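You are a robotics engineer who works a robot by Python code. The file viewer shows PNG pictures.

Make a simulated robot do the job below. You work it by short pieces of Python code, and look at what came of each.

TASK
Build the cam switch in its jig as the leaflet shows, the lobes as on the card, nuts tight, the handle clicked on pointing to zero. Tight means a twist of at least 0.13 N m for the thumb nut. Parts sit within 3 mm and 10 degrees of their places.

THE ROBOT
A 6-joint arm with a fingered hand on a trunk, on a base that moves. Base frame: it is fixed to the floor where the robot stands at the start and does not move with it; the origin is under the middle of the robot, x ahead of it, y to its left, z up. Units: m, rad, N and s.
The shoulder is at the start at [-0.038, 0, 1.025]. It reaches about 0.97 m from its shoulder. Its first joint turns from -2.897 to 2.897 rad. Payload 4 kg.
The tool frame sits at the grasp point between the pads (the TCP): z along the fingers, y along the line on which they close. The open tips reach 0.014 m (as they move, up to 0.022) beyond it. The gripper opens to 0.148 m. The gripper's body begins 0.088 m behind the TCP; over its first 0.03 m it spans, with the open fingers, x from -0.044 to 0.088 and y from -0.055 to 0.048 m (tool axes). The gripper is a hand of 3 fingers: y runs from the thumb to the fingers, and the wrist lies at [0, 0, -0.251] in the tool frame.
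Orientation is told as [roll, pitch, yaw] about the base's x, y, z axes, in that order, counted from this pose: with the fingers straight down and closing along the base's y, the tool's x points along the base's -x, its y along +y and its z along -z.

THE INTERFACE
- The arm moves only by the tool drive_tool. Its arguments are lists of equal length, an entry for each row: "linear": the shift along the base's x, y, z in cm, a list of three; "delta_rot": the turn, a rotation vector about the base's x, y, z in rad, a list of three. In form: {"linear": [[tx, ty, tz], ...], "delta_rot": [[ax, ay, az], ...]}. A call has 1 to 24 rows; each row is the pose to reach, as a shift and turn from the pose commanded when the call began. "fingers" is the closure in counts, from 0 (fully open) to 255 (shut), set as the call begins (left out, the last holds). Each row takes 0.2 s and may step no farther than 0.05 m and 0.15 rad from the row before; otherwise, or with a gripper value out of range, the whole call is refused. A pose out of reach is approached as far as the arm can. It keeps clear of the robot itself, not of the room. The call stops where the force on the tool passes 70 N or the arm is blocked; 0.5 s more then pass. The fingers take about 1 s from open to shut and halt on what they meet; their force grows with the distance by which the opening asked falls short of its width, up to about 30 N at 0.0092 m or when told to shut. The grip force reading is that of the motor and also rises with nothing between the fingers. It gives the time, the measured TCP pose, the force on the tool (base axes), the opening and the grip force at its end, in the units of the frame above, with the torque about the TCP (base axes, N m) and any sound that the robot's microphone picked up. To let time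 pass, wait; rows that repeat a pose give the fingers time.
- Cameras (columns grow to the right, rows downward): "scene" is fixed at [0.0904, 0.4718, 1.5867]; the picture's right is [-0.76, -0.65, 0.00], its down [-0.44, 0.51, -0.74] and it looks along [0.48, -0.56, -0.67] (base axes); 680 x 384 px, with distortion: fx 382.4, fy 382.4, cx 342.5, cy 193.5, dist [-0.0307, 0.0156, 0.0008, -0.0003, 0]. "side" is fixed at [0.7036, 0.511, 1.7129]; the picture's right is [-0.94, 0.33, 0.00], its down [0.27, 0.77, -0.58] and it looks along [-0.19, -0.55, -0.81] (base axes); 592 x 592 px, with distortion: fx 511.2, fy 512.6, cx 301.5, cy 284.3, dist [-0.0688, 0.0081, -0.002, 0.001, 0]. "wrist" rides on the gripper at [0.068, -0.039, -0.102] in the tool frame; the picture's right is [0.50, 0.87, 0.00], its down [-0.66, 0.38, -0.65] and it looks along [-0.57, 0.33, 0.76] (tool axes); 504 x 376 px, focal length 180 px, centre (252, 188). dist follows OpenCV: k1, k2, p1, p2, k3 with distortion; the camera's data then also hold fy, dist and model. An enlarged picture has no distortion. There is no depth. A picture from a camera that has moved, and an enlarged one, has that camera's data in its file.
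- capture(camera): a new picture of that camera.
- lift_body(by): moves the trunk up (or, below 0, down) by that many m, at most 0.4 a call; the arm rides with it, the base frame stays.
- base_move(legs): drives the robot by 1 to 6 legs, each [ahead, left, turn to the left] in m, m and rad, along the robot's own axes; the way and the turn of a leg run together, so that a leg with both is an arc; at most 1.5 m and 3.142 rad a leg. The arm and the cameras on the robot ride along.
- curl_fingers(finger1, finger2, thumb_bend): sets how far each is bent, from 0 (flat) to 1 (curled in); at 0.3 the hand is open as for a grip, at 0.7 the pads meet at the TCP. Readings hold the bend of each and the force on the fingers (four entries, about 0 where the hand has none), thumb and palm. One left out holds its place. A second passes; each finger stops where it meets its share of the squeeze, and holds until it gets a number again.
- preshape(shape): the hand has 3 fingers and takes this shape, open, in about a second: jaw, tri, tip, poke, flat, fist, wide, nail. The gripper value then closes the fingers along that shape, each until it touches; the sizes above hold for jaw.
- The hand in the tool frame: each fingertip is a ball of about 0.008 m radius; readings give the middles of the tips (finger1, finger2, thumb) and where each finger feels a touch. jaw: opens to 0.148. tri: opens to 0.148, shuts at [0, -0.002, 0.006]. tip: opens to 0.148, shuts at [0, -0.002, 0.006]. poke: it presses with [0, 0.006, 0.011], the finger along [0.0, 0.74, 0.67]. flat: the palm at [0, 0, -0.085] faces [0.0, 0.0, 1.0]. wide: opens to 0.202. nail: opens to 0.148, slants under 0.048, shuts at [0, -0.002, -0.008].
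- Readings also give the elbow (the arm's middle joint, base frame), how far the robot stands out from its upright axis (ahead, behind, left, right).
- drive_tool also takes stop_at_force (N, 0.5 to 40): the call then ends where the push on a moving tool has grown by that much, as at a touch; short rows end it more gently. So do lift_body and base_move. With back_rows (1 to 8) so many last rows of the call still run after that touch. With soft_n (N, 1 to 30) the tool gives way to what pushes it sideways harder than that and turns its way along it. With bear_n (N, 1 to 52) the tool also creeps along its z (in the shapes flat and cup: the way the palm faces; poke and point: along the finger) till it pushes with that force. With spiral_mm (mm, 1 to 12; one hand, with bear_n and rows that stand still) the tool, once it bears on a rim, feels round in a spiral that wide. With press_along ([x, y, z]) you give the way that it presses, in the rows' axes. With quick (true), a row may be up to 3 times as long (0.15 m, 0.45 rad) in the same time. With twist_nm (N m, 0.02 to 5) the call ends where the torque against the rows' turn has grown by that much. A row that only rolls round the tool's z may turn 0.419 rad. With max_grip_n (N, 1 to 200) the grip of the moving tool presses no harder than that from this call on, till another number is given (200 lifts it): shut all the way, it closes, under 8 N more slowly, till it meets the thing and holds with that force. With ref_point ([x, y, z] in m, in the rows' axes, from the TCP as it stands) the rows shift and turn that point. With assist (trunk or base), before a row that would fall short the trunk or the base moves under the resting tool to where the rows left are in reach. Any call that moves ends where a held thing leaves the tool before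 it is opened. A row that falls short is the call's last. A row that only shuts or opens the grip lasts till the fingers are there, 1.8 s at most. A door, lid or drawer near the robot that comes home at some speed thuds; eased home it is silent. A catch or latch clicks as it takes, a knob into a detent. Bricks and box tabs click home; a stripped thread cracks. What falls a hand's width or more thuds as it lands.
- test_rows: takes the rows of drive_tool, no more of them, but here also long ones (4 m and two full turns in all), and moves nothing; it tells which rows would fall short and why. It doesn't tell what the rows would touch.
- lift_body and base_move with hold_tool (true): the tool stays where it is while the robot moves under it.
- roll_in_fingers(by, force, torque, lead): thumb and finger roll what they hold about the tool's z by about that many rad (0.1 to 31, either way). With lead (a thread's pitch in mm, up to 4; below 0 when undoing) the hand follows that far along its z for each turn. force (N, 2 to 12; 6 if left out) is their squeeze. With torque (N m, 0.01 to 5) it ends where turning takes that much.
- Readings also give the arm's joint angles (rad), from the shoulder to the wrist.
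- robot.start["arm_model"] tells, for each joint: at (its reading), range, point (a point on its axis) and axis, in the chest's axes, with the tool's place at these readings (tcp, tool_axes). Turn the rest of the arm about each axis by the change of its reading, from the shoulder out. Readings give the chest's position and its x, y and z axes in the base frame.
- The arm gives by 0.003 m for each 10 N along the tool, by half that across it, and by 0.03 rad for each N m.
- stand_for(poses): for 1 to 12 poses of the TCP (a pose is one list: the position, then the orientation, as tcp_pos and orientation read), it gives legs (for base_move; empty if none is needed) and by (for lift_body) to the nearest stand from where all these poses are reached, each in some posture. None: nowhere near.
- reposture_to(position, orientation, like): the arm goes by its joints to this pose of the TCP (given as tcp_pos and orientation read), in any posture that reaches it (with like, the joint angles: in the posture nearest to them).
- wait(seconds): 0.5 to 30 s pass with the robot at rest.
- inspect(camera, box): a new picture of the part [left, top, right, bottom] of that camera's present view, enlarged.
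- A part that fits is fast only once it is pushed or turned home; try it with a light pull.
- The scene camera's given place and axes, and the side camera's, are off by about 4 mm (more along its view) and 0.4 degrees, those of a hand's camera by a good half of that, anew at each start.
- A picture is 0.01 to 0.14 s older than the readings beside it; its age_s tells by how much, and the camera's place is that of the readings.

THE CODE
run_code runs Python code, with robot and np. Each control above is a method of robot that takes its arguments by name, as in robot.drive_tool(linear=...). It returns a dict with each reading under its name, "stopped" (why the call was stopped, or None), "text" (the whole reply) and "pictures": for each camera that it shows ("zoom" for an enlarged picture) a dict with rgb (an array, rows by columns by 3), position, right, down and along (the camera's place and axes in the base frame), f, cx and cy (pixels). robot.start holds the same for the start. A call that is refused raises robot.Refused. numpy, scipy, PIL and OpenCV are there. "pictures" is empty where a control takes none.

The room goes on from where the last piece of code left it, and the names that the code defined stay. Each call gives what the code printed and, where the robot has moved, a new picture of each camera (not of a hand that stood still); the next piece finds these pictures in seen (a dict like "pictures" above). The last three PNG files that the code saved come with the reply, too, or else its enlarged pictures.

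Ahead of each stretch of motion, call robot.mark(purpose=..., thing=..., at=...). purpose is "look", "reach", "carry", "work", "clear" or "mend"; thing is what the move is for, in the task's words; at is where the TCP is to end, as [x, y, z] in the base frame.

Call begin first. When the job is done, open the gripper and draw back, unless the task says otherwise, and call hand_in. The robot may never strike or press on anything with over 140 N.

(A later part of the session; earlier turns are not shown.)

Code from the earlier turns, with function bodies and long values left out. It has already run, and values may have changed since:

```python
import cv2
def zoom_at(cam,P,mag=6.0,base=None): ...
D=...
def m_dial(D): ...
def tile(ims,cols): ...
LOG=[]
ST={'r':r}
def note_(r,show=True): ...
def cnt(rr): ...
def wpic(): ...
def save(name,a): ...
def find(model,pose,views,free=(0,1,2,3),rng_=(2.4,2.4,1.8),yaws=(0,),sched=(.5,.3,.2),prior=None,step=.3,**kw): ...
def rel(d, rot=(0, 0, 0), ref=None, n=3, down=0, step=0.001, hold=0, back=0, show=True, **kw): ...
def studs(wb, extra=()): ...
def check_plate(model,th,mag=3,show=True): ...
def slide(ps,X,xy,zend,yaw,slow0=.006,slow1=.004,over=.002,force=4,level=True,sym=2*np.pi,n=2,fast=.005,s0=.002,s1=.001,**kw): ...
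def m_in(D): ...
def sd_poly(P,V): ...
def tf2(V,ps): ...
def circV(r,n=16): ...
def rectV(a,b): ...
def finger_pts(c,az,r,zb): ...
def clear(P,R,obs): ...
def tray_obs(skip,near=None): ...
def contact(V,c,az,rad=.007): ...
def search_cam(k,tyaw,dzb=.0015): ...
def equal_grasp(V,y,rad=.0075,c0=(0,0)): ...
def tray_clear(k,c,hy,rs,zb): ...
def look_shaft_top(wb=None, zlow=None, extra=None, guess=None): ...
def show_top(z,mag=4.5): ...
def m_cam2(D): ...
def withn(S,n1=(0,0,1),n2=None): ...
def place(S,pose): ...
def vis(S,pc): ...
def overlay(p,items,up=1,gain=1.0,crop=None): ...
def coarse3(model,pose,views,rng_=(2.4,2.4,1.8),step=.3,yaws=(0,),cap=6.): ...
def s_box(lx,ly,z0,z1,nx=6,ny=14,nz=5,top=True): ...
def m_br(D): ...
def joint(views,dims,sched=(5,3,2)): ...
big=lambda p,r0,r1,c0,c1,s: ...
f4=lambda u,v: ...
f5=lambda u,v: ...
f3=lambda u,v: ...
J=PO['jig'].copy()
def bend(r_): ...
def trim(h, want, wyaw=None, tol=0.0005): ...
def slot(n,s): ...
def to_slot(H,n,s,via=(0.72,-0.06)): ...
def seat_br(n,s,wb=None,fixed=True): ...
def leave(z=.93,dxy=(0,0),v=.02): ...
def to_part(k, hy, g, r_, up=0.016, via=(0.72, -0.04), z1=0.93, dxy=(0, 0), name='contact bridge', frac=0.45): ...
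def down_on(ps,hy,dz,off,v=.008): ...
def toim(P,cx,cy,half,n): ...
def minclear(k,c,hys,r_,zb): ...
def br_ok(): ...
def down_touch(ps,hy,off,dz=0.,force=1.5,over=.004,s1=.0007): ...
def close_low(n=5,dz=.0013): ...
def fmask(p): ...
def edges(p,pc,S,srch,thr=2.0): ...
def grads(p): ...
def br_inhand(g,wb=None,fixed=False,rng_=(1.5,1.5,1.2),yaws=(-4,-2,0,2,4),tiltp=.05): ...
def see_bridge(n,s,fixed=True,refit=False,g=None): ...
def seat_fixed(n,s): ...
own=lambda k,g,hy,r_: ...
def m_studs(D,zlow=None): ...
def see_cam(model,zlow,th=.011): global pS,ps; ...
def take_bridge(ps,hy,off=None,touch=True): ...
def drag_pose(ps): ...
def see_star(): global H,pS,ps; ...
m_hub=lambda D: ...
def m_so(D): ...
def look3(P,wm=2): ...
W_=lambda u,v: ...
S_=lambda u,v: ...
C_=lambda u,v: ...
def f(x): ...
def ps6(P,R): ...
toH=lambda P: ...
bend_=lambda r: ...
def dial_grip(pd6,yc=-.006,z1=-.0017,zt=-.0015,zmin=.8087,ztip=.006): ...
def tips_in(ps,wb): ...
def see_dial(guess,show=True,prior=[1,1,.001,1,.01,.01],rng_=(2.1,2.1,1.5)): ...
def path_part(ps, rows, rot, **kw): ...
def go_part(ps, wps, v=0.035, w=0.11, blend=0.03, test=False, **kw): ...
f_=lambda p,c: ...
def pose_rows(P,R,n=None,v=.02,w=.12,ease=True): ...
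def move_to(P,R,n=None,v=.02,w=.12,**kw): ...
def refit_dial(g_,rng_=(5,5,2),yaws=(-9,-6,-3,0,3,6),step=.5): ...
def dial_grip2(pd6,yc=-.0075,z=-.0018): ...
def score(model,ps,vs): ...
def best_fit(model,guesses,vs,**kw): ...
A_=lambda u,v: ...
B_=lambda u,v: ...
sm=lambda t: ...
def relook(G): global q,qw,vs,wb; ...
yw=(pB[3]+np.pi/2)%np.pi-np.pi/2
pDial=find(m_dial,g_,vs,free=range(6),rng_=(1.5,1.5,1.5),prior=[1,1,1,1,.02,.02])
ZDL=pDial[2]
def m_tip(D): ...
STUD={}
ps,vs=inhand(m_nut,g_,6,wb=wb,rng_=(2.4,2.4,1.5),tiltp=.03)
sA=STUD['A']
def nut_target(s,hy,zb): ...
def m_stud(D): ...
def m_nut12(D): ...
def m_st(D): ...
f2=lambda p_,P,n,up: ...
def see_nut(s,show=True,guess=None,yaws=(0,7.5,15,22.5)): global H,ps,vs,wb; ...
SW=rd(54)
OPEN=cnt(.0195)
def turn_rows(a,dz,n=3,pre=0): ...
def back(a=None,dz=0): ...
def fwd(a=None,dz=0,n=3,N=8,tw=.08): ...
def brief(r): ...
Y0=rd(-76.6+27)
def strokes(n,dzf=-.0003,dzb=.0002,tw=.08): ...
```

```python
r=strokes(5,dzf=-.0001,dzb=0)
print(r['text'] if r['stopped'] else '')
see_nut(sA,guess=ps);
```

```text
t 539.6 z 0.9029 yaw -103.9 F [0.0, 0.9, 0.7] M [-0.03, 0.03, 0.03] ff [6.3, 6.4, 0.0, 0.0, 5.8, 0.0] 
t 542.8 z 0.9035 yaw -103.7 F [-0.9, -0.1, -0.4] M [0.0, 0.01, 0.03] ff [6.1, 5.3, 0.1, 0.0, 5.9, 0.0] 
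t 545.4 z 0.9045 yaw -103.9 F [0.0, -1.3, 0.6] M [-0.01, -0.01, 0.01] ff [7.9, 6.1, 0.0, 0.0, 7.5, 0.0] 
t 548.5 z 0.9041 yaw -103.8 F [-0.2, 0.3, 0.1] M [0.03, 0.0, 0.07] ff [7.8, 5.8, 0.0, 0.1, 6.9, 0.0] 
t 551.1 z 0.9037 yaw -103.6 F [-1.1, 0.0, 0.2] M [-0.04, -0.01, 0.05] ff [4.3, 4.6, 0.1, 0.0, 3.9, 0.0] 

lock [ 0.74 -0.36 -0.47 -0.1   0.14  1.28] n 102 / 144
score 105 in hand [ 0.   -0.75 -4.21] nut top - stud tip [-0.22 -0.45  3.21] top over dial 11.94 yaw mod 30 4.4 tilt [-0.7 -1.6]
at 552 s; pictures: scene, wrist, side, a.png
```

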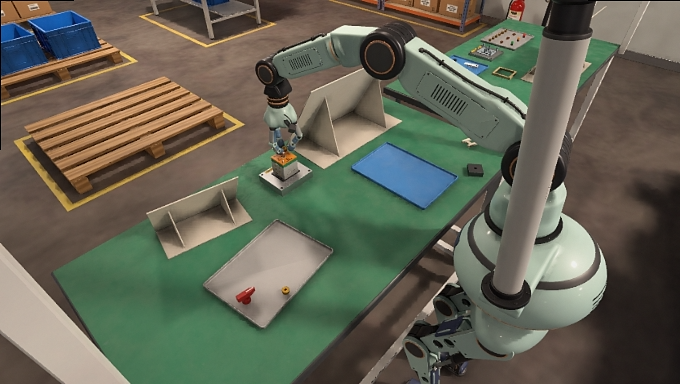

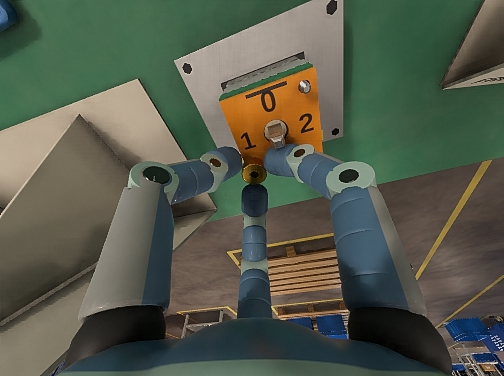

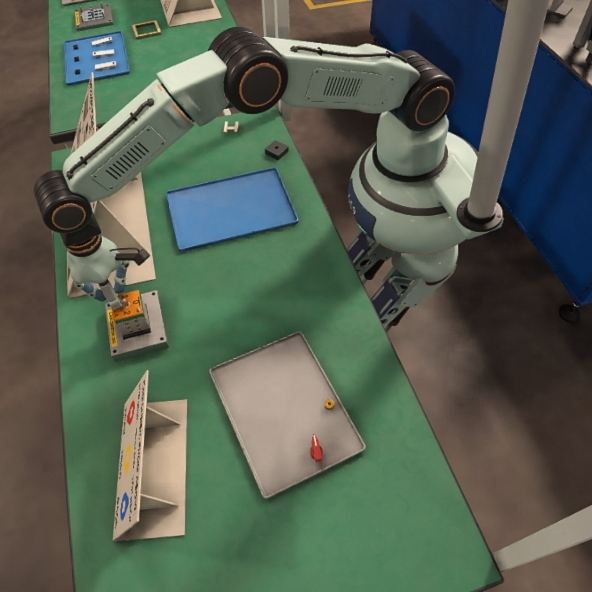

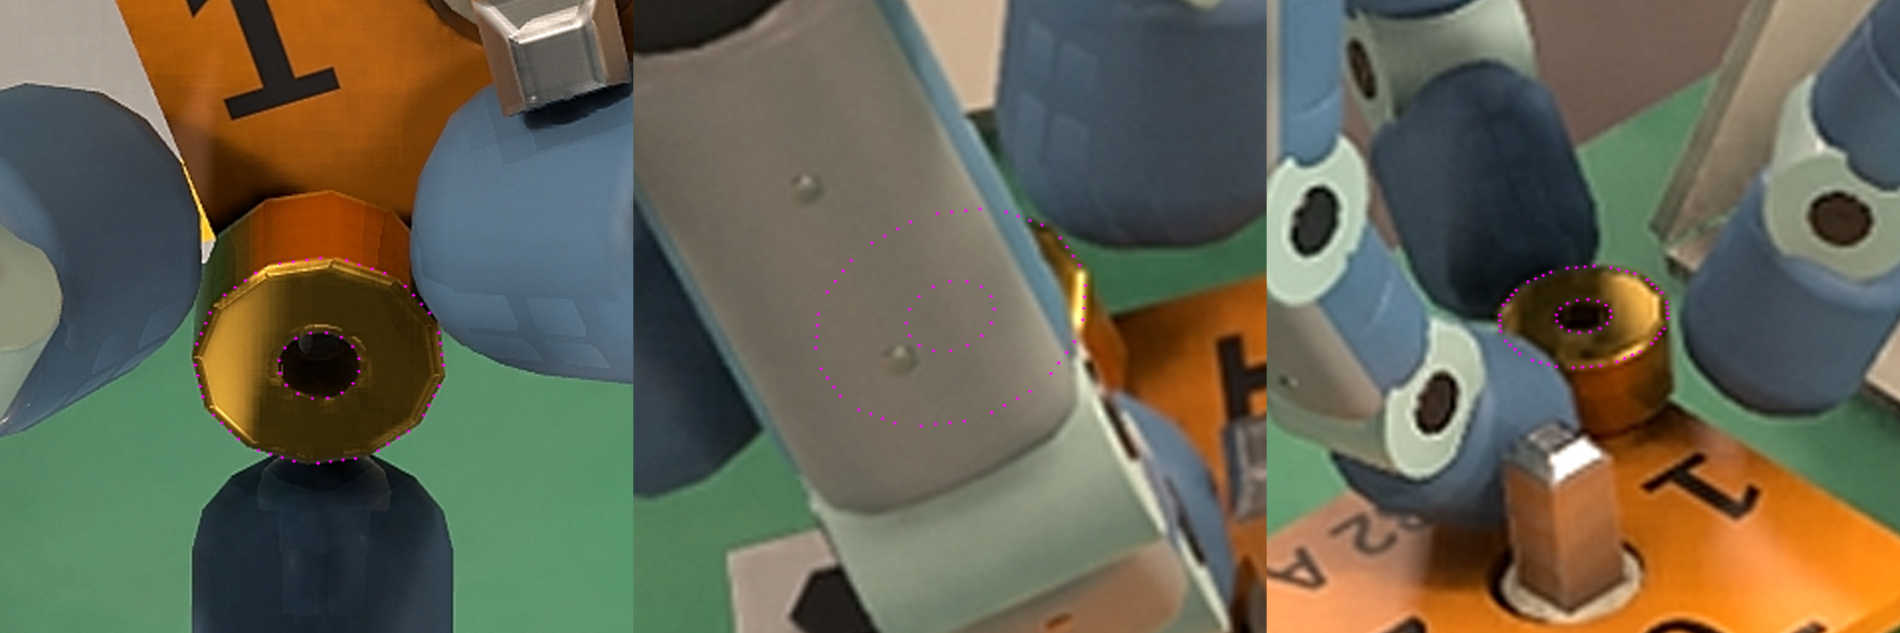

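```python
for l in LOG[-24:]:
    print(l['clock'],np.round([np.hypot(*t[:2])*1e3 for t in l['fingertips']],1),[t[2] for t in l['fingertips']],l['grip_width'],l['finger forces'],l['moment'][2],l['tcp_pos'])
print(OPEN)
```

```text
520.0 [13.7 13.8 14.8] [0.0065, 0.0051, 0.0047] 0.015 [6.0, 6.1, 0.1, 0.0, 6.5, 0.0] 0.03 [0.8663, -0.1403, 0.9041]
521.1 [19.  18.5 18.9] [0.0058, 0.006, 0.0051] 0.0235 [0.1, 0.0, 0.1, 0.0, 0.0, 0.0] -0.06 [0.8665, -0.14, 0.9045]
522.7 [13.8 12.3 14.6] [0.005, 0.0052, 0.0061] 0.0145 [4.4, 5.1, 0.0, 0.0, 5.1, 0.0] 0.04 [0.8667, -0.1404, 0.9045]
523.8 [18.7 19.2 19. ] [0.0057, 0.0063, 0.0062] 0.0229 [0.0, 0.0, 0.0, 0.0, 0.1, 0.0] 0.0 [0.8663, -0.1398, 0.9034]
525.7 [14.8 13.3 13.9] [0.0047, 0.0043, 0.0052] 0.0151 [7.5, 5.9, 0.0, 0.0, 6.2, 0.0] 0.01 [0.8657, -0.1406, 0.9035]
526.7 [18.8 17.7 18.2] [0.006, 0.007, 0.0048] 0.0222 [0.0, 0.0, 0.0, 0.1, 0.0, 0.1] -0.04 [0.8669, -0.1389, 0.9046]
528.6 [14.2 13.1 12.5] [0.0056, 0.0044, 0.0051] 0.0134 [7.2, 5.7, 0.1, 0.0, 6.9, 0.0] 0.01 [0.8664, -0.1393, 0.9043]
529.7 [19.4 18.6 18.3] [0.0059, 0.0053, 0.0044] 0.0224 [0.1, 0.1, 0.0, 0.0, 0.0, 0.0] 0.0 [0.8653, -0.1407, 0.9042]
531.1 [14.6 13.7 14.4] [0.0059, 0.0046, 0.0054] 0.0144 [6.9, 6.9, 0.0, 0.0, 5.7, 0.0] 0.0 [0.8666, -0.1397, 0.9047]
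532.2 [18.5 17.9 18.4] [0.0061, 0.0056, 0.0057] 0.0226 [0.0, 0.0, 0.0, 0.1, 0.0, 0.0] 0.04 [0.8664, -0.1402, 0.9049]
534.0 [12.4 13.2 11.9] [0.0063, 0.0051, 0.0058] 0.0103 [7.4, 7.0, 0.1, 0.1, 7.6, 0.1] 0.0 [0.8666, -0.14, 0.9045]
535.1 [20.4 20.9 20.1] [0.0051, 0.0056, 0.0059] 0.0246 [0.0, 0.0, 0.0, 0.1, 0.1, 0.1] 0.0 [0.8661, -0.1403, 0.9057]
536.6 [14.5 13.9 14.1] [0.005, 0.0057, 0.0043] 0.0146 [6.4, 7.4, 0.1, 0.0, 6.5, 0.0] 0.03 [0.8657, -0.139, 0.9035]
537.7 [18.4 19.  19.6] [0.0053, 0.0065, 0.0055] 0.0216 [0.1, 0.0, 0.1, 0.0, 0.0, 0.0] -0.02 [0.866, -0.1393, 0.9039]
539.6 [15.  13.6 13.3] [0.005, 0.0044, 0.0056] 0.0145 [6.3, 6.4, 0.0, 0.0, 5.8, 0.0] 0.03 [0.8669, -0.1398, 0.9029]
540.6 [19.1 18.5 19.1] [0.0057, 0.0059, 0.005] 0.0227 [0.1, 0.1, 0.1, 0.0, 0.0, 0.0] -0.01 [0.8667, -0.1403, 0.9041]
542.8 [14.2 10.8 13.5] [0.0045, 0.0049, 0.0055] 0.015 [6.1, 5.3, 0.1, 0.0, 5.9, 0.0] 0.03 [0.8658, -0.1397, 0.9035]
544.0 [17.4 17.2 16.5] [0.005, 0.0054, 0.005] 0.022 [0.0, 0.0, 0.0, 0.0, 0.1, 0.1] 0.01 [0.8673, -0.1401, 0.9058]
545.4 [14.5 14.4 14.6] [0.0055, 0.0049, 0.0045] 0.0138 [7.9, 6.1, 0.0, 0.0, 7.5, 0.0] 0.01 [0.8659, -0.1415, 0.9045]
546.6 [20.  17.8 19.5] [0.0058, 0.0063, 0.0058] 0.0232 [0.1, 0.0, 0.0, 0.0, 0.0, 0.0] -0.01 [0.8653, -0.1392, 0.9057]
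548.5 [14.4 13.7 13.8] [0.0059, 0.0061, 0.0049] 0.0141 [7.8, 5.8, 0.0, 0.1, 6.9, 0.0] 0.07 [0.865, -0.1406, 0.9041]
549.6 [19.1 18.7 19.8] [0.0055, 0.0054, 0.0061] 0.0234 [0.1, 0.0, 0.0, 0.0, 0.0, 0.0] -0.01 [0.8672, -0.1397, 0.9041]
551.1 [14.  14.2 14.6] [0.0057, 0.0054, 0.0057] 0.0165 [4.3, 4.6, 0.1, 0.0, 3.9, 0.0] 0.05 [0.8668, -0.1392, 0.9037]
552.2 [17.6 18.  18.2] [0.0046, 0.0055, 0.0048] 0.0223 [0.0, 0.0, 0.0, 0.1, 0.0, 0.0] -0.01 [0.8671, -0.1402, 0.9039]
215
at 552 s; pictures: none, as the robot has not moved
```

```python
OPEN=cnt(.021)
r=strokes(6,dzf=-.0001,dzb=0)
print(r['text'] if r['stopped'] else '')
see_nut(sA,guess=ps);
```

```text
t 553.7 z 0.9048 yaw -103.6 F [-0.3, -1.8, 0.3] M [0.02, -0.01, 0.1] ff [5.3, 5.3, 0.1, 0.0, 6.3, 0.1] 
t 557.5 z 0.9044 yaw -103.3 F [-0.8, 1.7, 0.1] M [0.02, 0.0, 0.1] ff [6.5, 8.3, 0.1, 0.1, 5.9, 0.0] stopped in row 4: the torque grew by the amount asked; the commanded pose is now the measured one
clock: 557.5
tcp_pos: [0.8658, -0.1387, 0.9044]
orientation: [-0.003, 0.0, -1.803]
contact_force: [-0.8, 1.7, 0.1]
moment: [0.02, 0.0, 0.1]
grip_width: 0.0129
grip_force: 7.6
shape: tip
bend: [0.69, 0.67, 0.66]
finger forces: [6.5, 8.3, 0.1, 0.1, 5.9, 0.0]
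fingertips: [[0.0108, 0.0036, 0.0049], [-0.0115, 0.0073, 0.006], [0.0004, -0.0143, 0.0051]]
touch: [[0.0068, 0.0035, 0.0058], [-0.0088, 0.005, 0.0059], [0.0003, -0.0073, 0.0042]]
joint angles: [-0.173, 0.941, 0.0, 0.948, -0.023, 1.126, 0.419]
elbow: [0.5437, -0.1998, 1.2695]
joints allow a turn about the tool's z of: [2.443, -3.316]
trunk travel left (down, up): [-0.274, 0.042]
robot x, y, heading: [0.2258, -0.2566, 0.003]
stands out: [0.69, 0.278, 0.36, 0.26]
chest position: [0.1728, -0.258, 1.1289]
chest axes: [[0.9911, 0.0033, -0.1328], [-0.0034, 1.0, -0.0002], [0.1328, 0.0006, 0.9911]]
stopped in row 4: the torque grew by the amount asked; the commanded pose is now the measured one
lock [ 1.69 -0.3   0.33  0.01  0.01  0.96] n 89 / 144
score 92 in hand [ 1.61 -1.15 -3.05] nut top - stud tip [-0.19 -0.22  3.83] top over dial 12.56 yaw mod 30 25.3 tilt [0.2 2.3]
at 557 s; pictures: scene, wrist, side, a.png
```

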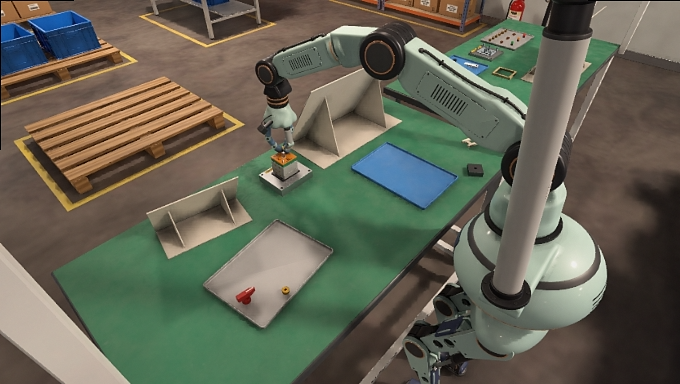

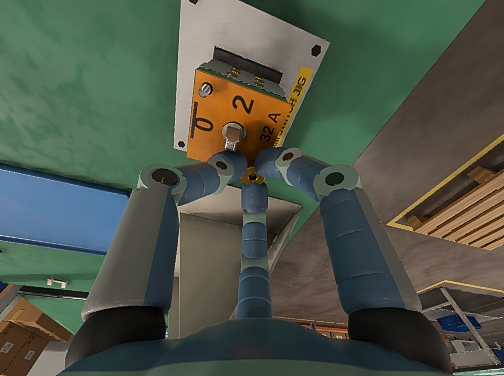

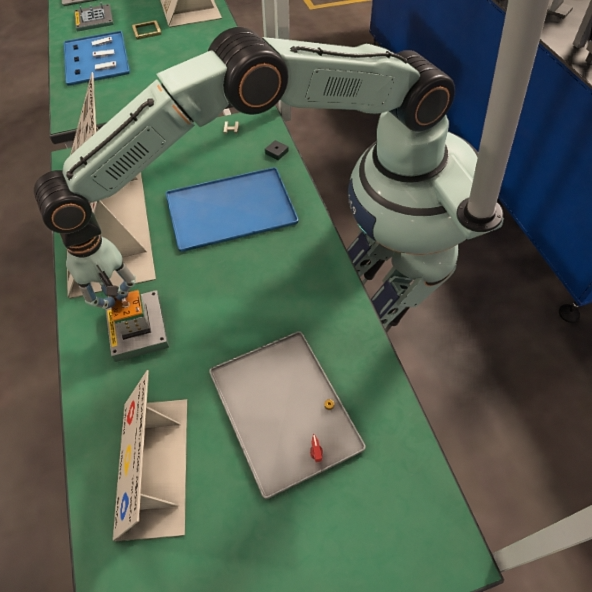

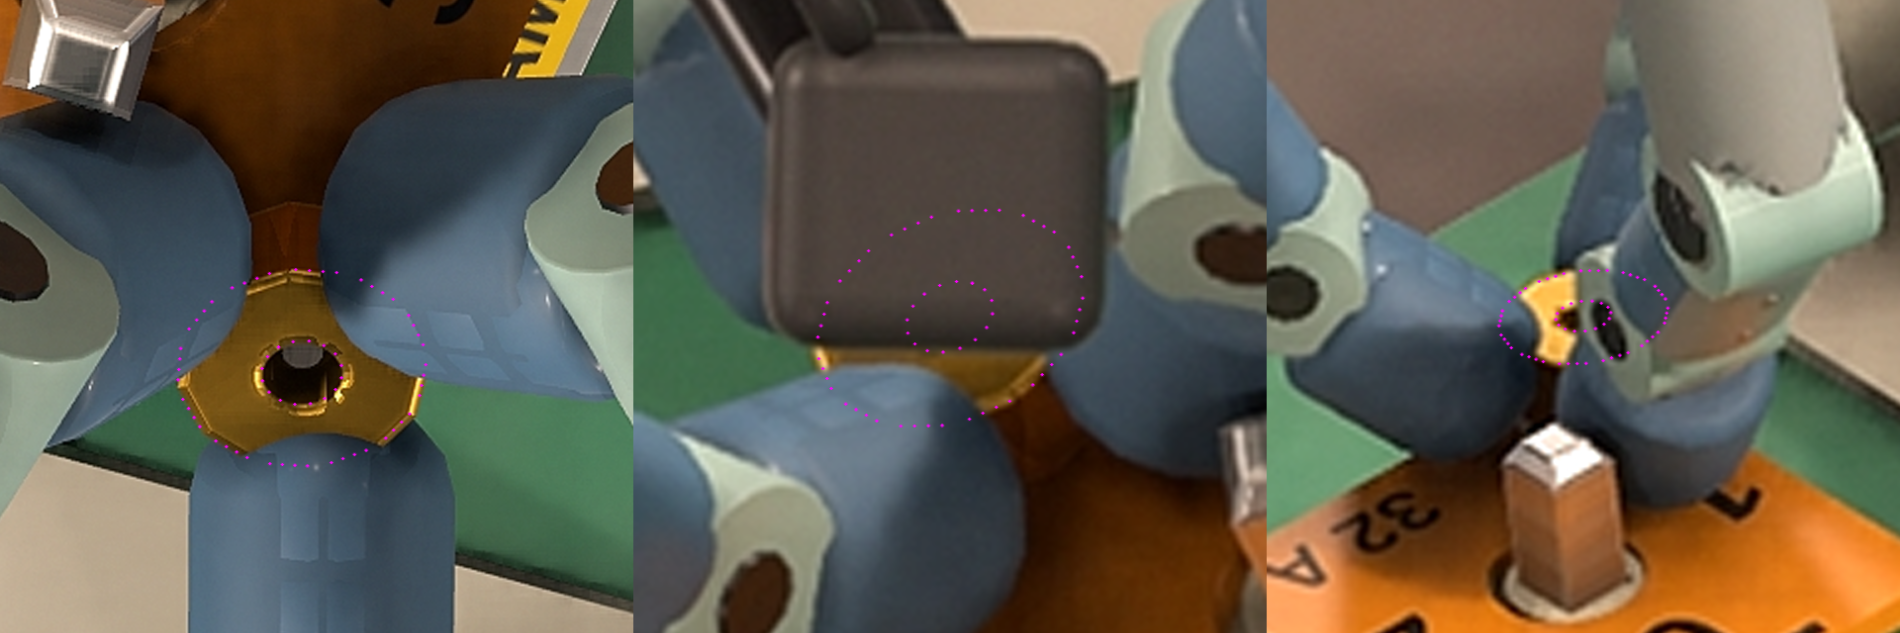

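```python
ST['yaw']=ST['r']['orientation'][2]
r=back(Y0-ST['yaw'],-.0004);brief(r)
see_nut(sA,guess=np.r_[sA[:2],ZDL+.012,0,0,0],show=False);y_before=np.degrees(ps[3])%30
def tighten(N=20,tw=.2,a=None,n=16):
    a=SW if a is None else a
    r=robot.drive_tool(**turn_rows(-a,0,n,2),fingers=255,max_grip_n=N,twist_nm=tw);note_(r);ST['yaw']=r['orientation'][2]+2*np.pi*round((ST['yaw']-r['orientation'][2])/(2*np.pi));return r
r=tighten()
wb=wpic();v=zoom_at('wrist',ps[:3]-[0,0,.004],5,wb);save('a.png',np.clip(cv2.resize(v['rgb'],None,fx=2,fy=2)*1.4,0,255))
```

```text
t 558.5 z 0.9032 yaw -49.7 F [1.1, 0.0, -0.1] M [0.02, -0.01, -0.02] ff [0.0, 0.0, 0.0, 0.0, 0.0, 0.0] 
lock [-0.25 -0.15 -0.73 -0.07  0.04  0.42] n 43 / 144
score 98 in hand [ 1.33 -0.22 -3.93] nut top - stud tip [ 1.47 -0.37  2.63] top over dial 11.36 yaw mod 30 24.5 tilt [ 0.9 -2.9]
t 563.6 tcp [0.8662, -0.1442, 0.9066] rpy [   0.      0.11 -103.88] F [-0.7, -9.2, 5.3] M [0.29, 0.17, 0.05] w 0.0078 gf 20.0 ff [0.1, 0.0, 0.1, 0.1, 0.0, 0.0] 
  tips [[-0.005, 0.0047, -0.0001], [-0.0051, -0.0031, 0.0005], [0.0007, -0.0083, 0.0038]] q [-0.168, 0.937, 0.0, 0.948, -0.024, 1.124, 0.422] STOP: None
  >> joints allow a turn about the tool's z of: [2.443, -3.316]
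at 564 s; pictures: scene, wrist, side, a.png
```

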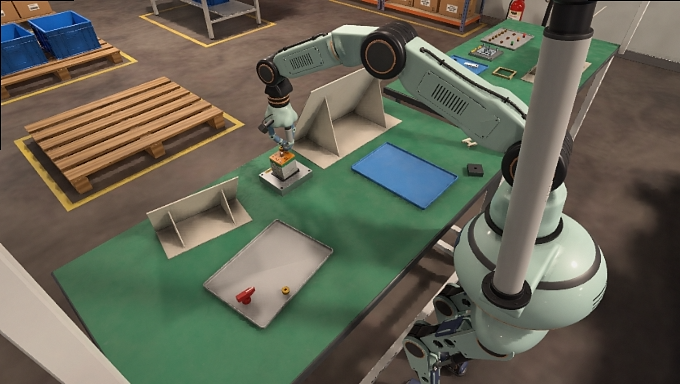

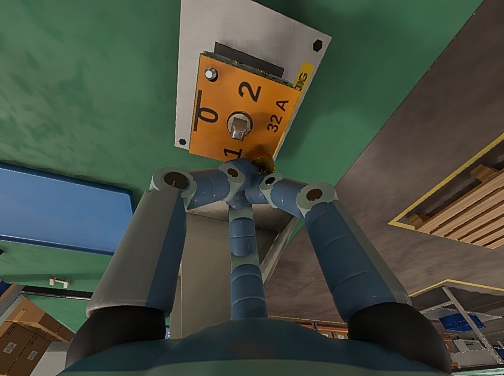

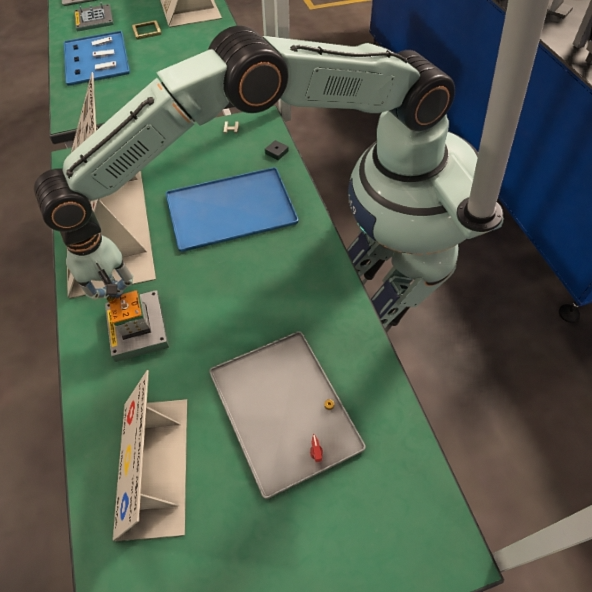

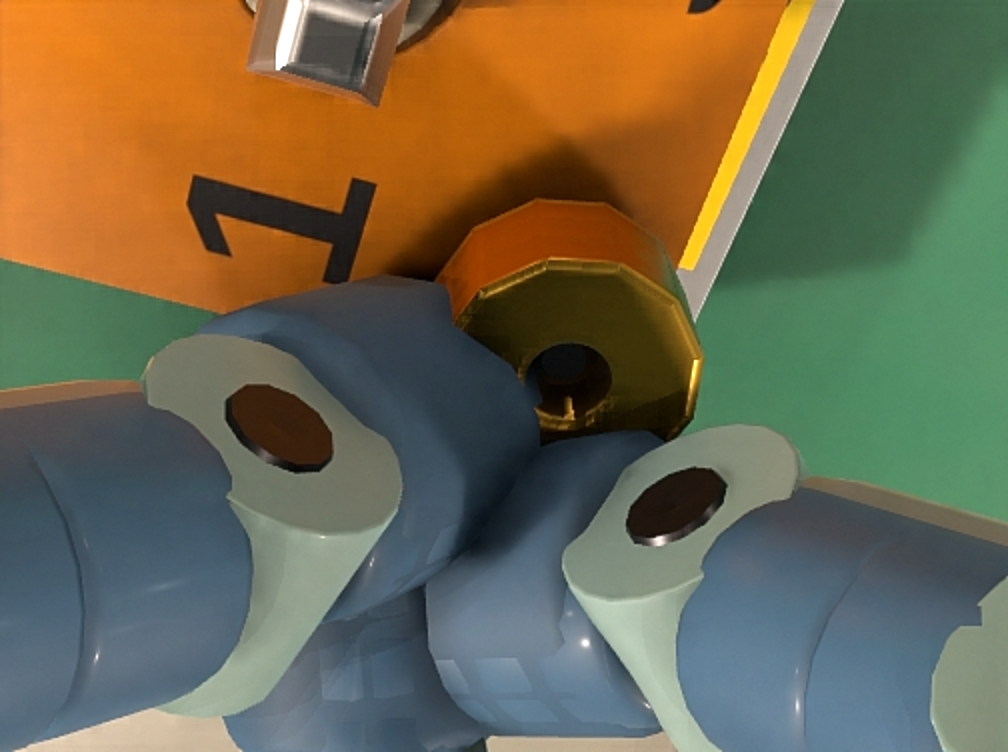

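```python
def see_stack(show=True):
    global pDial,vs
    g_=np.r_[J[:2],ZDL,yw,0,0];wb=wpic();vs=[zoom_at('wrist',g_[:3],2.5,wb),zoom_at('side',g_[:3]-[0,0,.02]),zoom_at('scene',g_[:3]-[0,0,.02])]
    q=find(m_dial,g_,vs[1:],free=range(6),rng_=(6,6,3),step=.6,yaws=(-3,0,3),sched=(1.2,.8,.5,.3));print('dial - nominal mm',((q[:3]-g_[:3])*1e3).round(2))
    save('a.png',tile([cv2.resize(vs[0]['rgb'],None,fx=1.3,fy=1.3)]+[overlay(p_,[place(m_dial(D),q)],1.3,1.2)[:640] for p_ in vs[1:]],3));return q
q=see_stack()
save('b.png',tile([f_(vs[1],(100,500,100,500,2.3)),f_(vs[2],(40,380,170,510,2.7))],2))
```

```text
pose [ 0.8504 -0.114   0.8913] yaw [ 1.22 -2.17 -0.25] n 156 inl 0.69 med 0.74 {}
dial - nominal mm [4.15 5.17 2.29]
at 566 s; pictures: a.png, b.png
```

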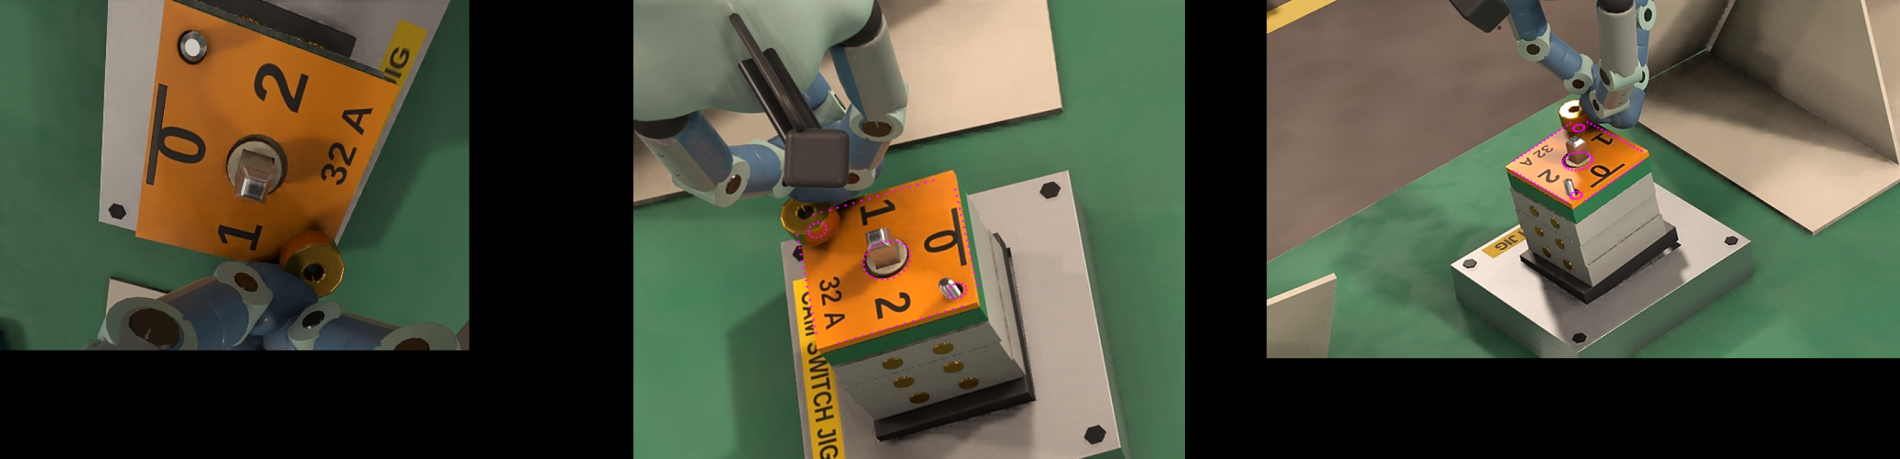

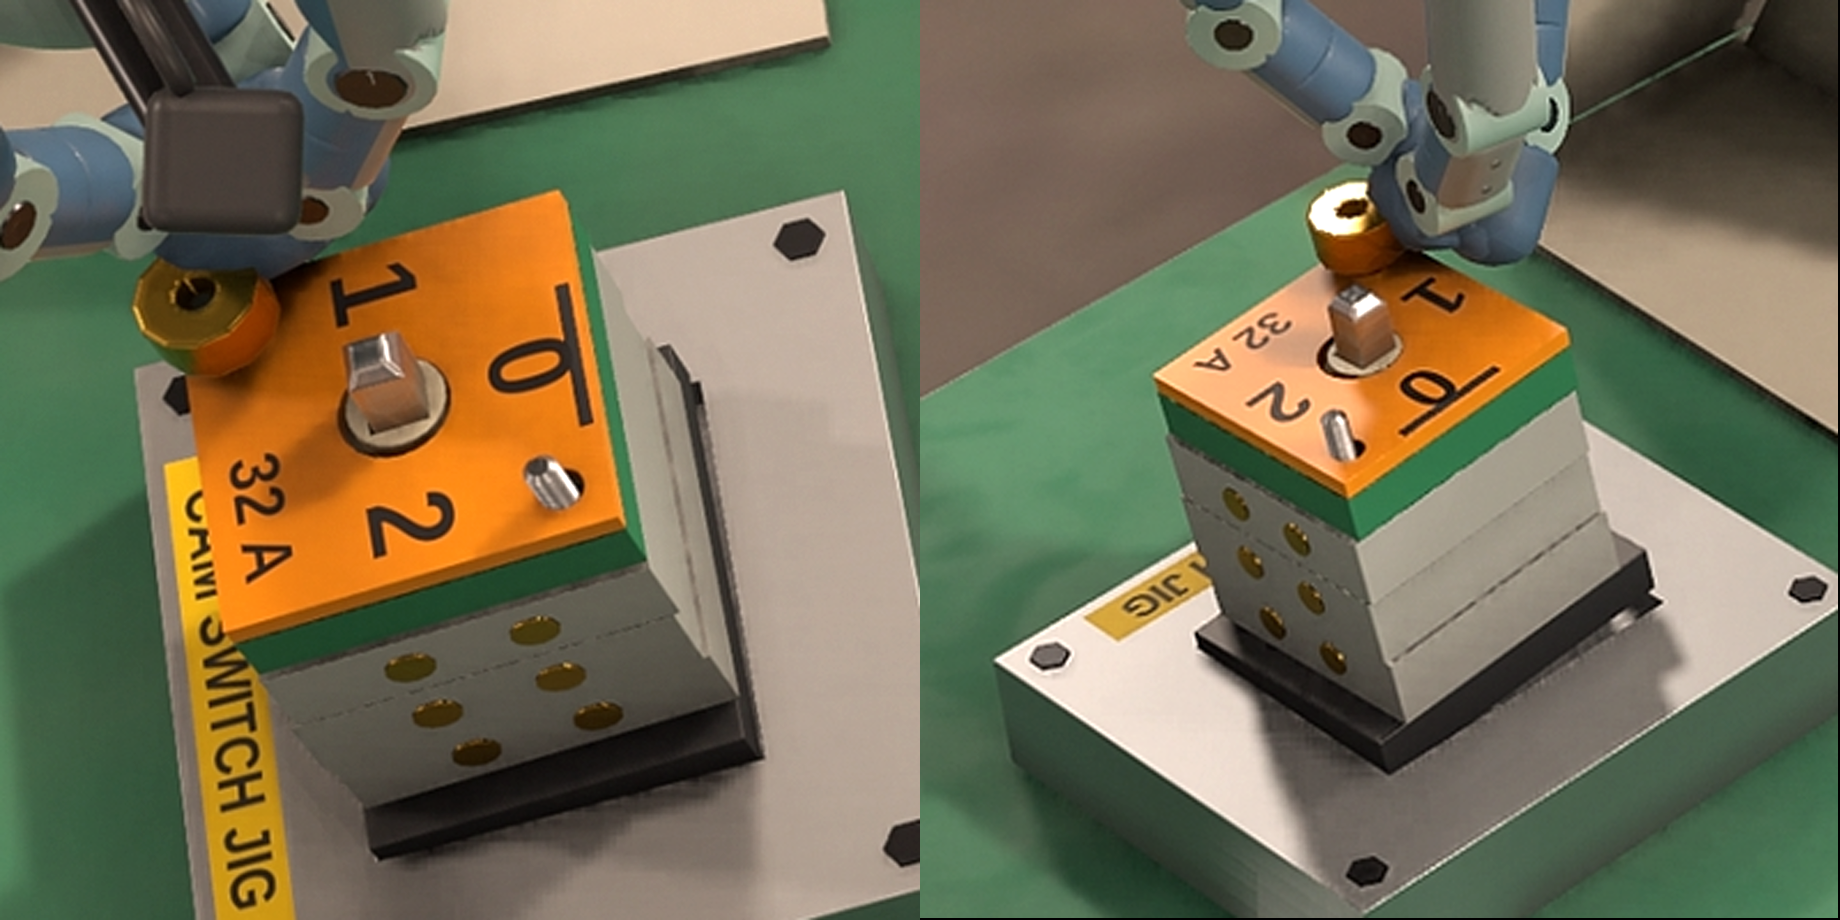

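```python
import inspect as _ins
vs=look3(np.r_[STUD['A'][:2],ZDL+.005],2)
print(ST['r']['tcp_pos'],ST['r']['fingertips'],ST['r']['contact_force'],ST['r']['finger forces'])
print(ST['r']['text'] if 'text' in ST['r'] else '')
print(STUD)
```

```text
[0.8662, -0.1442, 0.9066] [[-0.005, 0.0047, -0.0001], [-0.0051, -0.0031, 0.0005], [0.0007, -0.0083, 0.0038]] [-0.7, -9.2, 5.3] [0.1, 0.0, 0.1, 0.1, 0.0, 0.0]
clock: 563.6
tcp_pos: [0.8662, -0.1442, 0.9066]
orientation: [0.0, 0.002, -1.813]
contact_force: [-0.7, -9.2, 5.3]
moment: [0.29, 0.17, 0.05]
grip_width: 0.0078
grip_force: 20.0
shape: tip
bend: [0.75, 0.73, 0.68]
finger forces: [0.1, 0.0, 0.1, 0.1, 0.0, 0.0]
fingertips: [[-0.005, 0.0047, -0.0001], [-0.0051, -0.0031, 0.0005], [0.0007, -0.0083, 0.0038]]
joint angles: [-0.168, 0.937, 0.0, 0.948, -0.024, 1.124, 0.422]
elbow: [0.5441, -0.199, 1.2718]
joints allow a turn about the tool's z of: [2.443, -3.316]
trunk travel left (down, up): [-0.274, 0.042]
robot x, y, heading: [0.2258, -0.2566, 0.003]
stands out: [0.69, 0.279, 0.359, 0.26]
chest position: [0.1728, -0.2573, 1.1299]
chest axes: [[0.9912, 0.0034, -0.1322], [-0.0033, 1.0, 0.001], [0.1322, -0.0006, 0.9912]]
{'A': array([ 0.86679366, -0.14079572,  0.89769478,  0.        ]), 'B': array([ 0.82595754, -0.09766324,  0.89769478,  0.        ])}
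at 568 s; pictures: a.png, b.png
```

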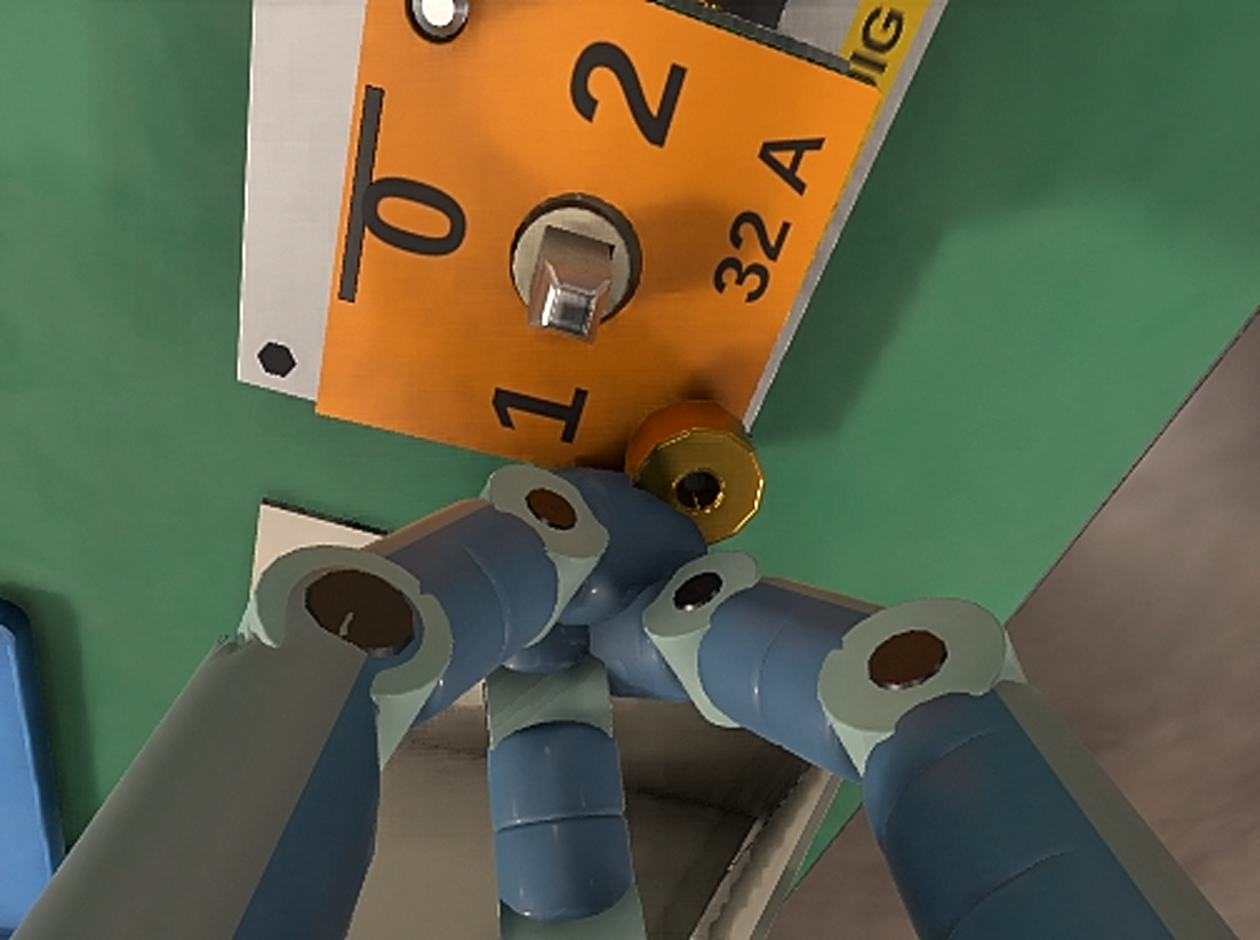

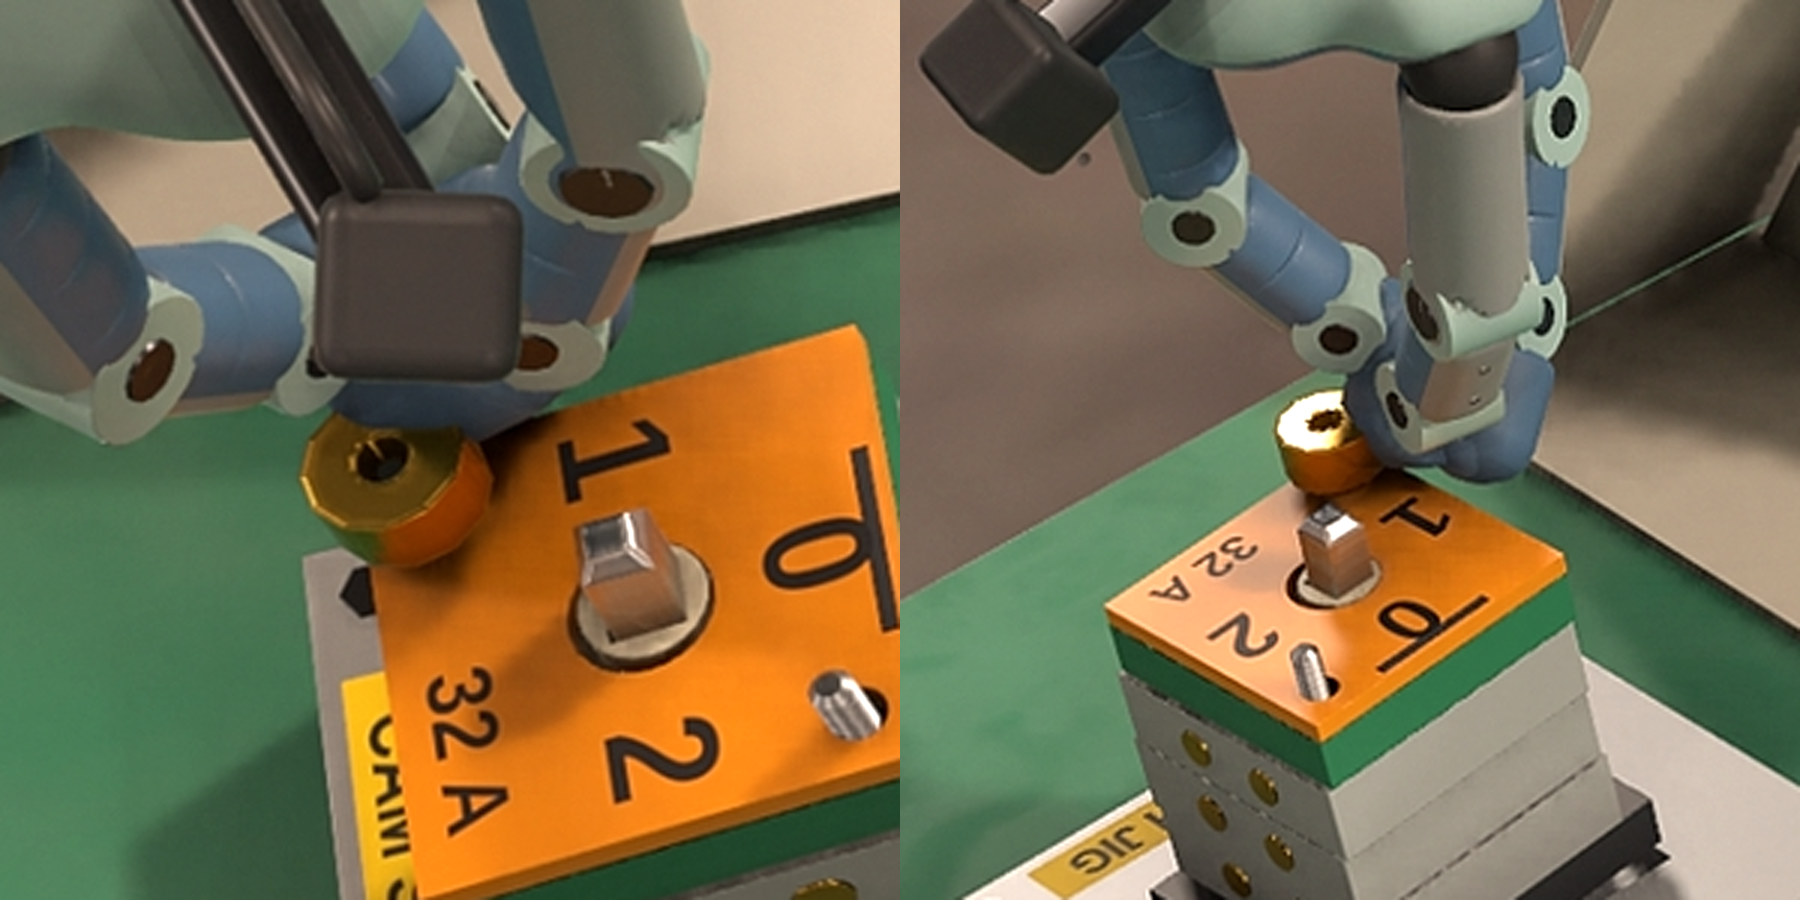

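```python
P=np.r_[J[:2],J[2]+.015]
v1=zoom_at('scene',P);v2=zoom_at('side',P)
save('a.png',np.clip(cv2.resize(v1['rgb'],None,fx=2,fy=2,interpolation=cv2.INTER_CUBIC)*1.25,0,255))
save('b.png',np.clip(cv2.resize(v2['rgb'],None,fx=1.8,fy=1.8,interpolation=cv2.INTER_CUBIC)*1.25,0,255))
print(D)
```

```text
{'jx': 0.11, 'jy': 0.13, 'px': 0.057, 'py': 0.071, 'pd': 0.005914007514374607, 'jh': 0.008342743173355802, 'bx': 0.056, 'by': 0.07, 'bh': 0.0063040944848016915, 'w': 0.056, 'cr': 0.014802712152380375, 'ho': 0.021, 'hr': 0.0030839611093801053, 'so': 0.021, 'sx': 0.008873405343758902, 'sy': 0.0249063550459926, 'gr': 0.014038639432761117, 'dr': 0.008006088979460008, 'brl': 0.023, 'brw': 0.007, 'bro': 0.008, 'brr': 0.00205, 'sq': 0.008571584247089151, 'camr': 0.00948404196474136, 'nr': 0.008847544094929358, 'nh': 0.0028624336172230263, 'str': 0.007122237210215166, 'tipr': 0.0015, 'studh': 0.068, 'box': 0.0471, 'boy': 0.0571, 'bor': 0.00415, 'boz': 0.0006, 'hw': 0.046271868848323364, 'st': 0.0045, 'sc': 0.003, 'sw': 0.008, 'colr': 0.0058, 'colz': 0.0785, 'sl': 0.101, 'cd': 0.012, 'sd': 0.011, 'dq': 0.012, 'bw': 0.008, 'bl': 0.024, 'zb1': 0.00145, 'zb2': 0.0088, 'bdz': 0.0008, 's1': 0.0125, 's2': 0.0098, 'nR': 0.009, 'nk': 0.009, 'nc': 0.0005}
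at 570 s; pictures: a.png, b.png
```

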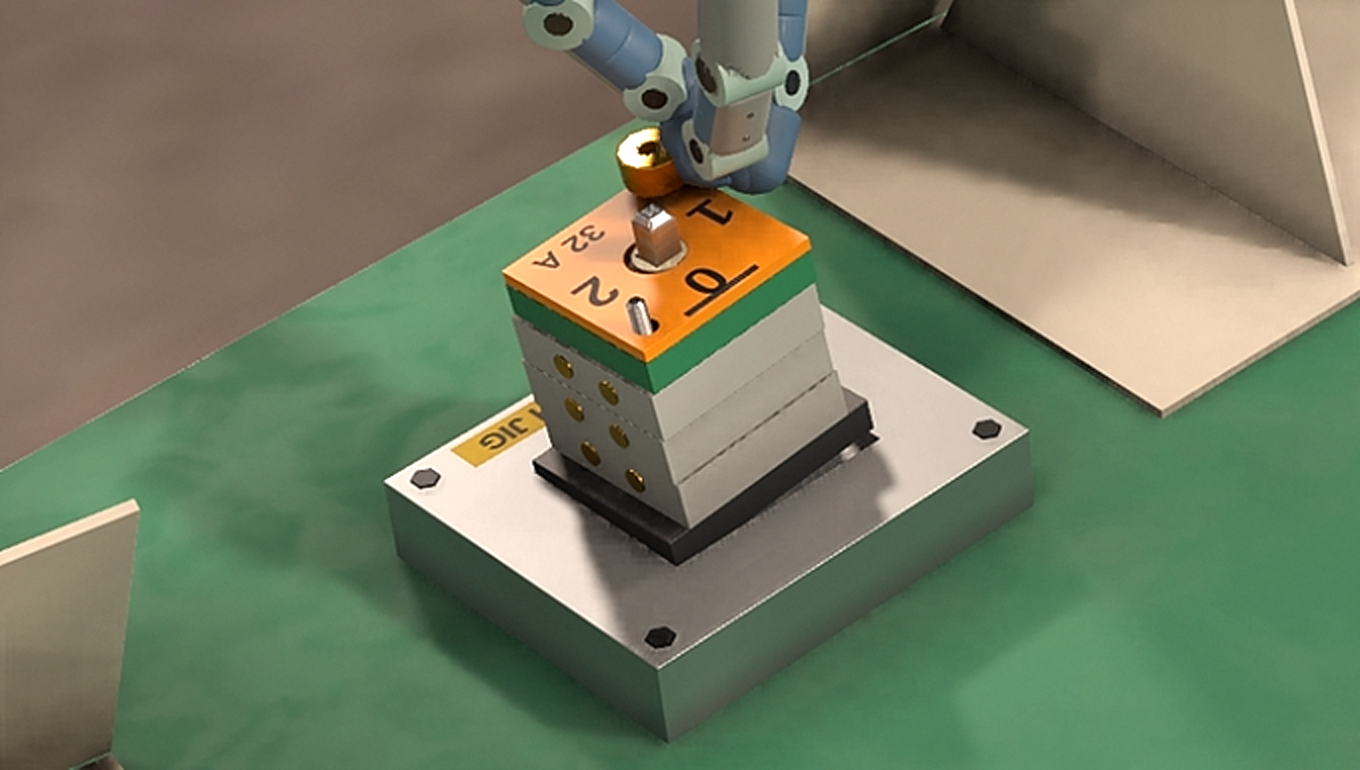

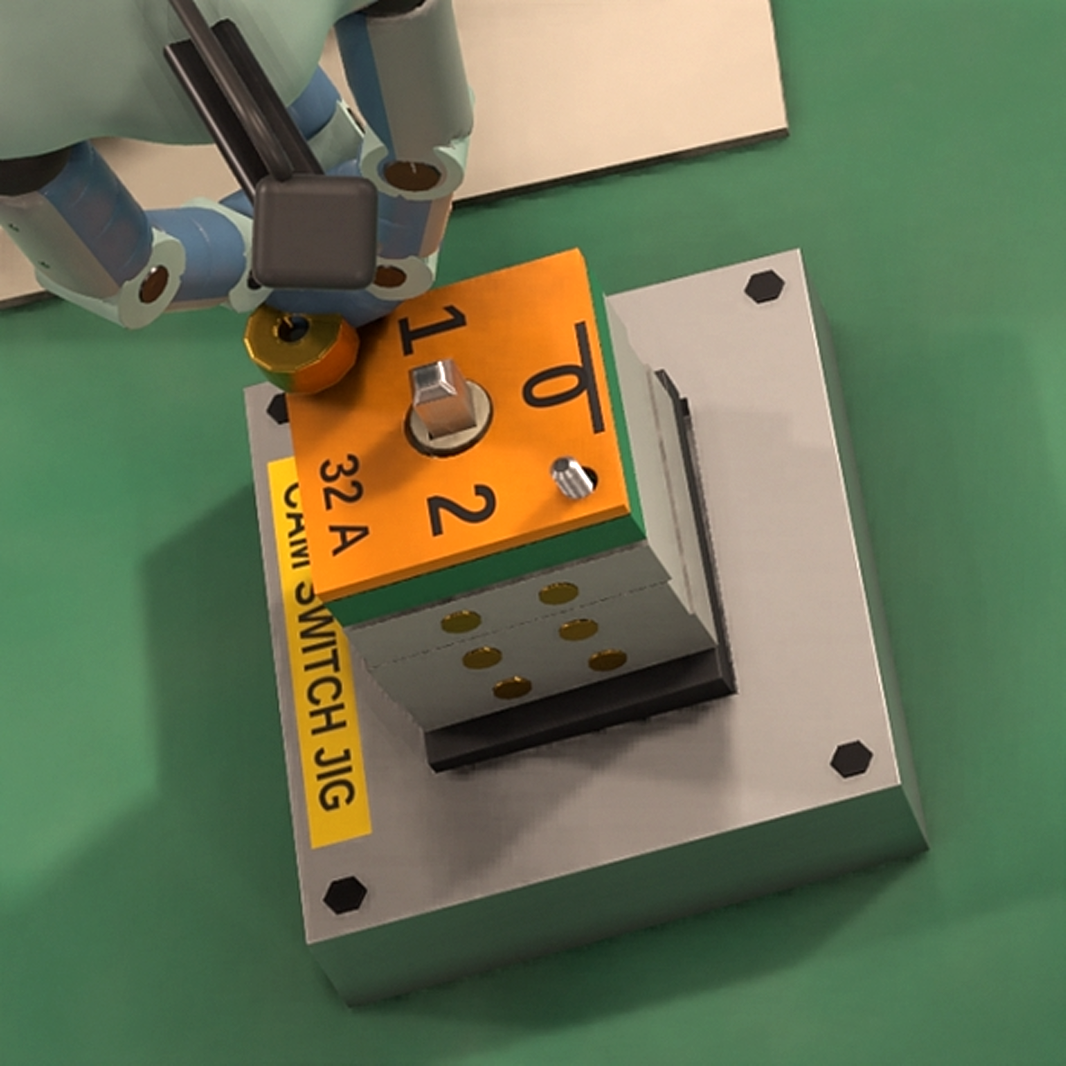

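```python
robot.mark(purpose="mend",thing="the switch stack, tipped in its jig",at=[0.8633,-0.151,0.909])
r=rel([-.002,-.006,.002],n=10,hold=1)
q=see_stack()
```

```text
t 571.2 tcp [0.8664, -0.1449, 0.9052] rpy [  -0.11    0.   -104.16] F [-1.7, -4.4, 1.0] M [-0.05, -0.03, -0.03] w 0.0002 gf 19.7 ff [0.0, 0.1, 0.0, 0.0, 0.0, 0.0] 
  tips [[-0.0118, 0.0037, -0.0007], [-0.0065, -0.0106, 0.0041], [-0.0001, 0.0028, 0.002]] q [-0.166, 0.934, 0.0, 0.956, -0.024, 1.122, 0.424] STOP: stopped in row 2: the held thing left the tool; the commanded pose is now the measured one
  >> joints allow a turn about the tool's z of: [2.443, -3.316] | stopped in row 2: the held thing left the tool; the commanded pose is now the measured one
pose [ 0.8501 -0.1141  0.8912] yaw [ 1.24 -1.9  -0.47] n 158 inl 0.7 med 0.7 {}
dial - nominal mm [3.79 5.02 2.22]
at 572 s; pictures: scene, wrist, side, a.png
```

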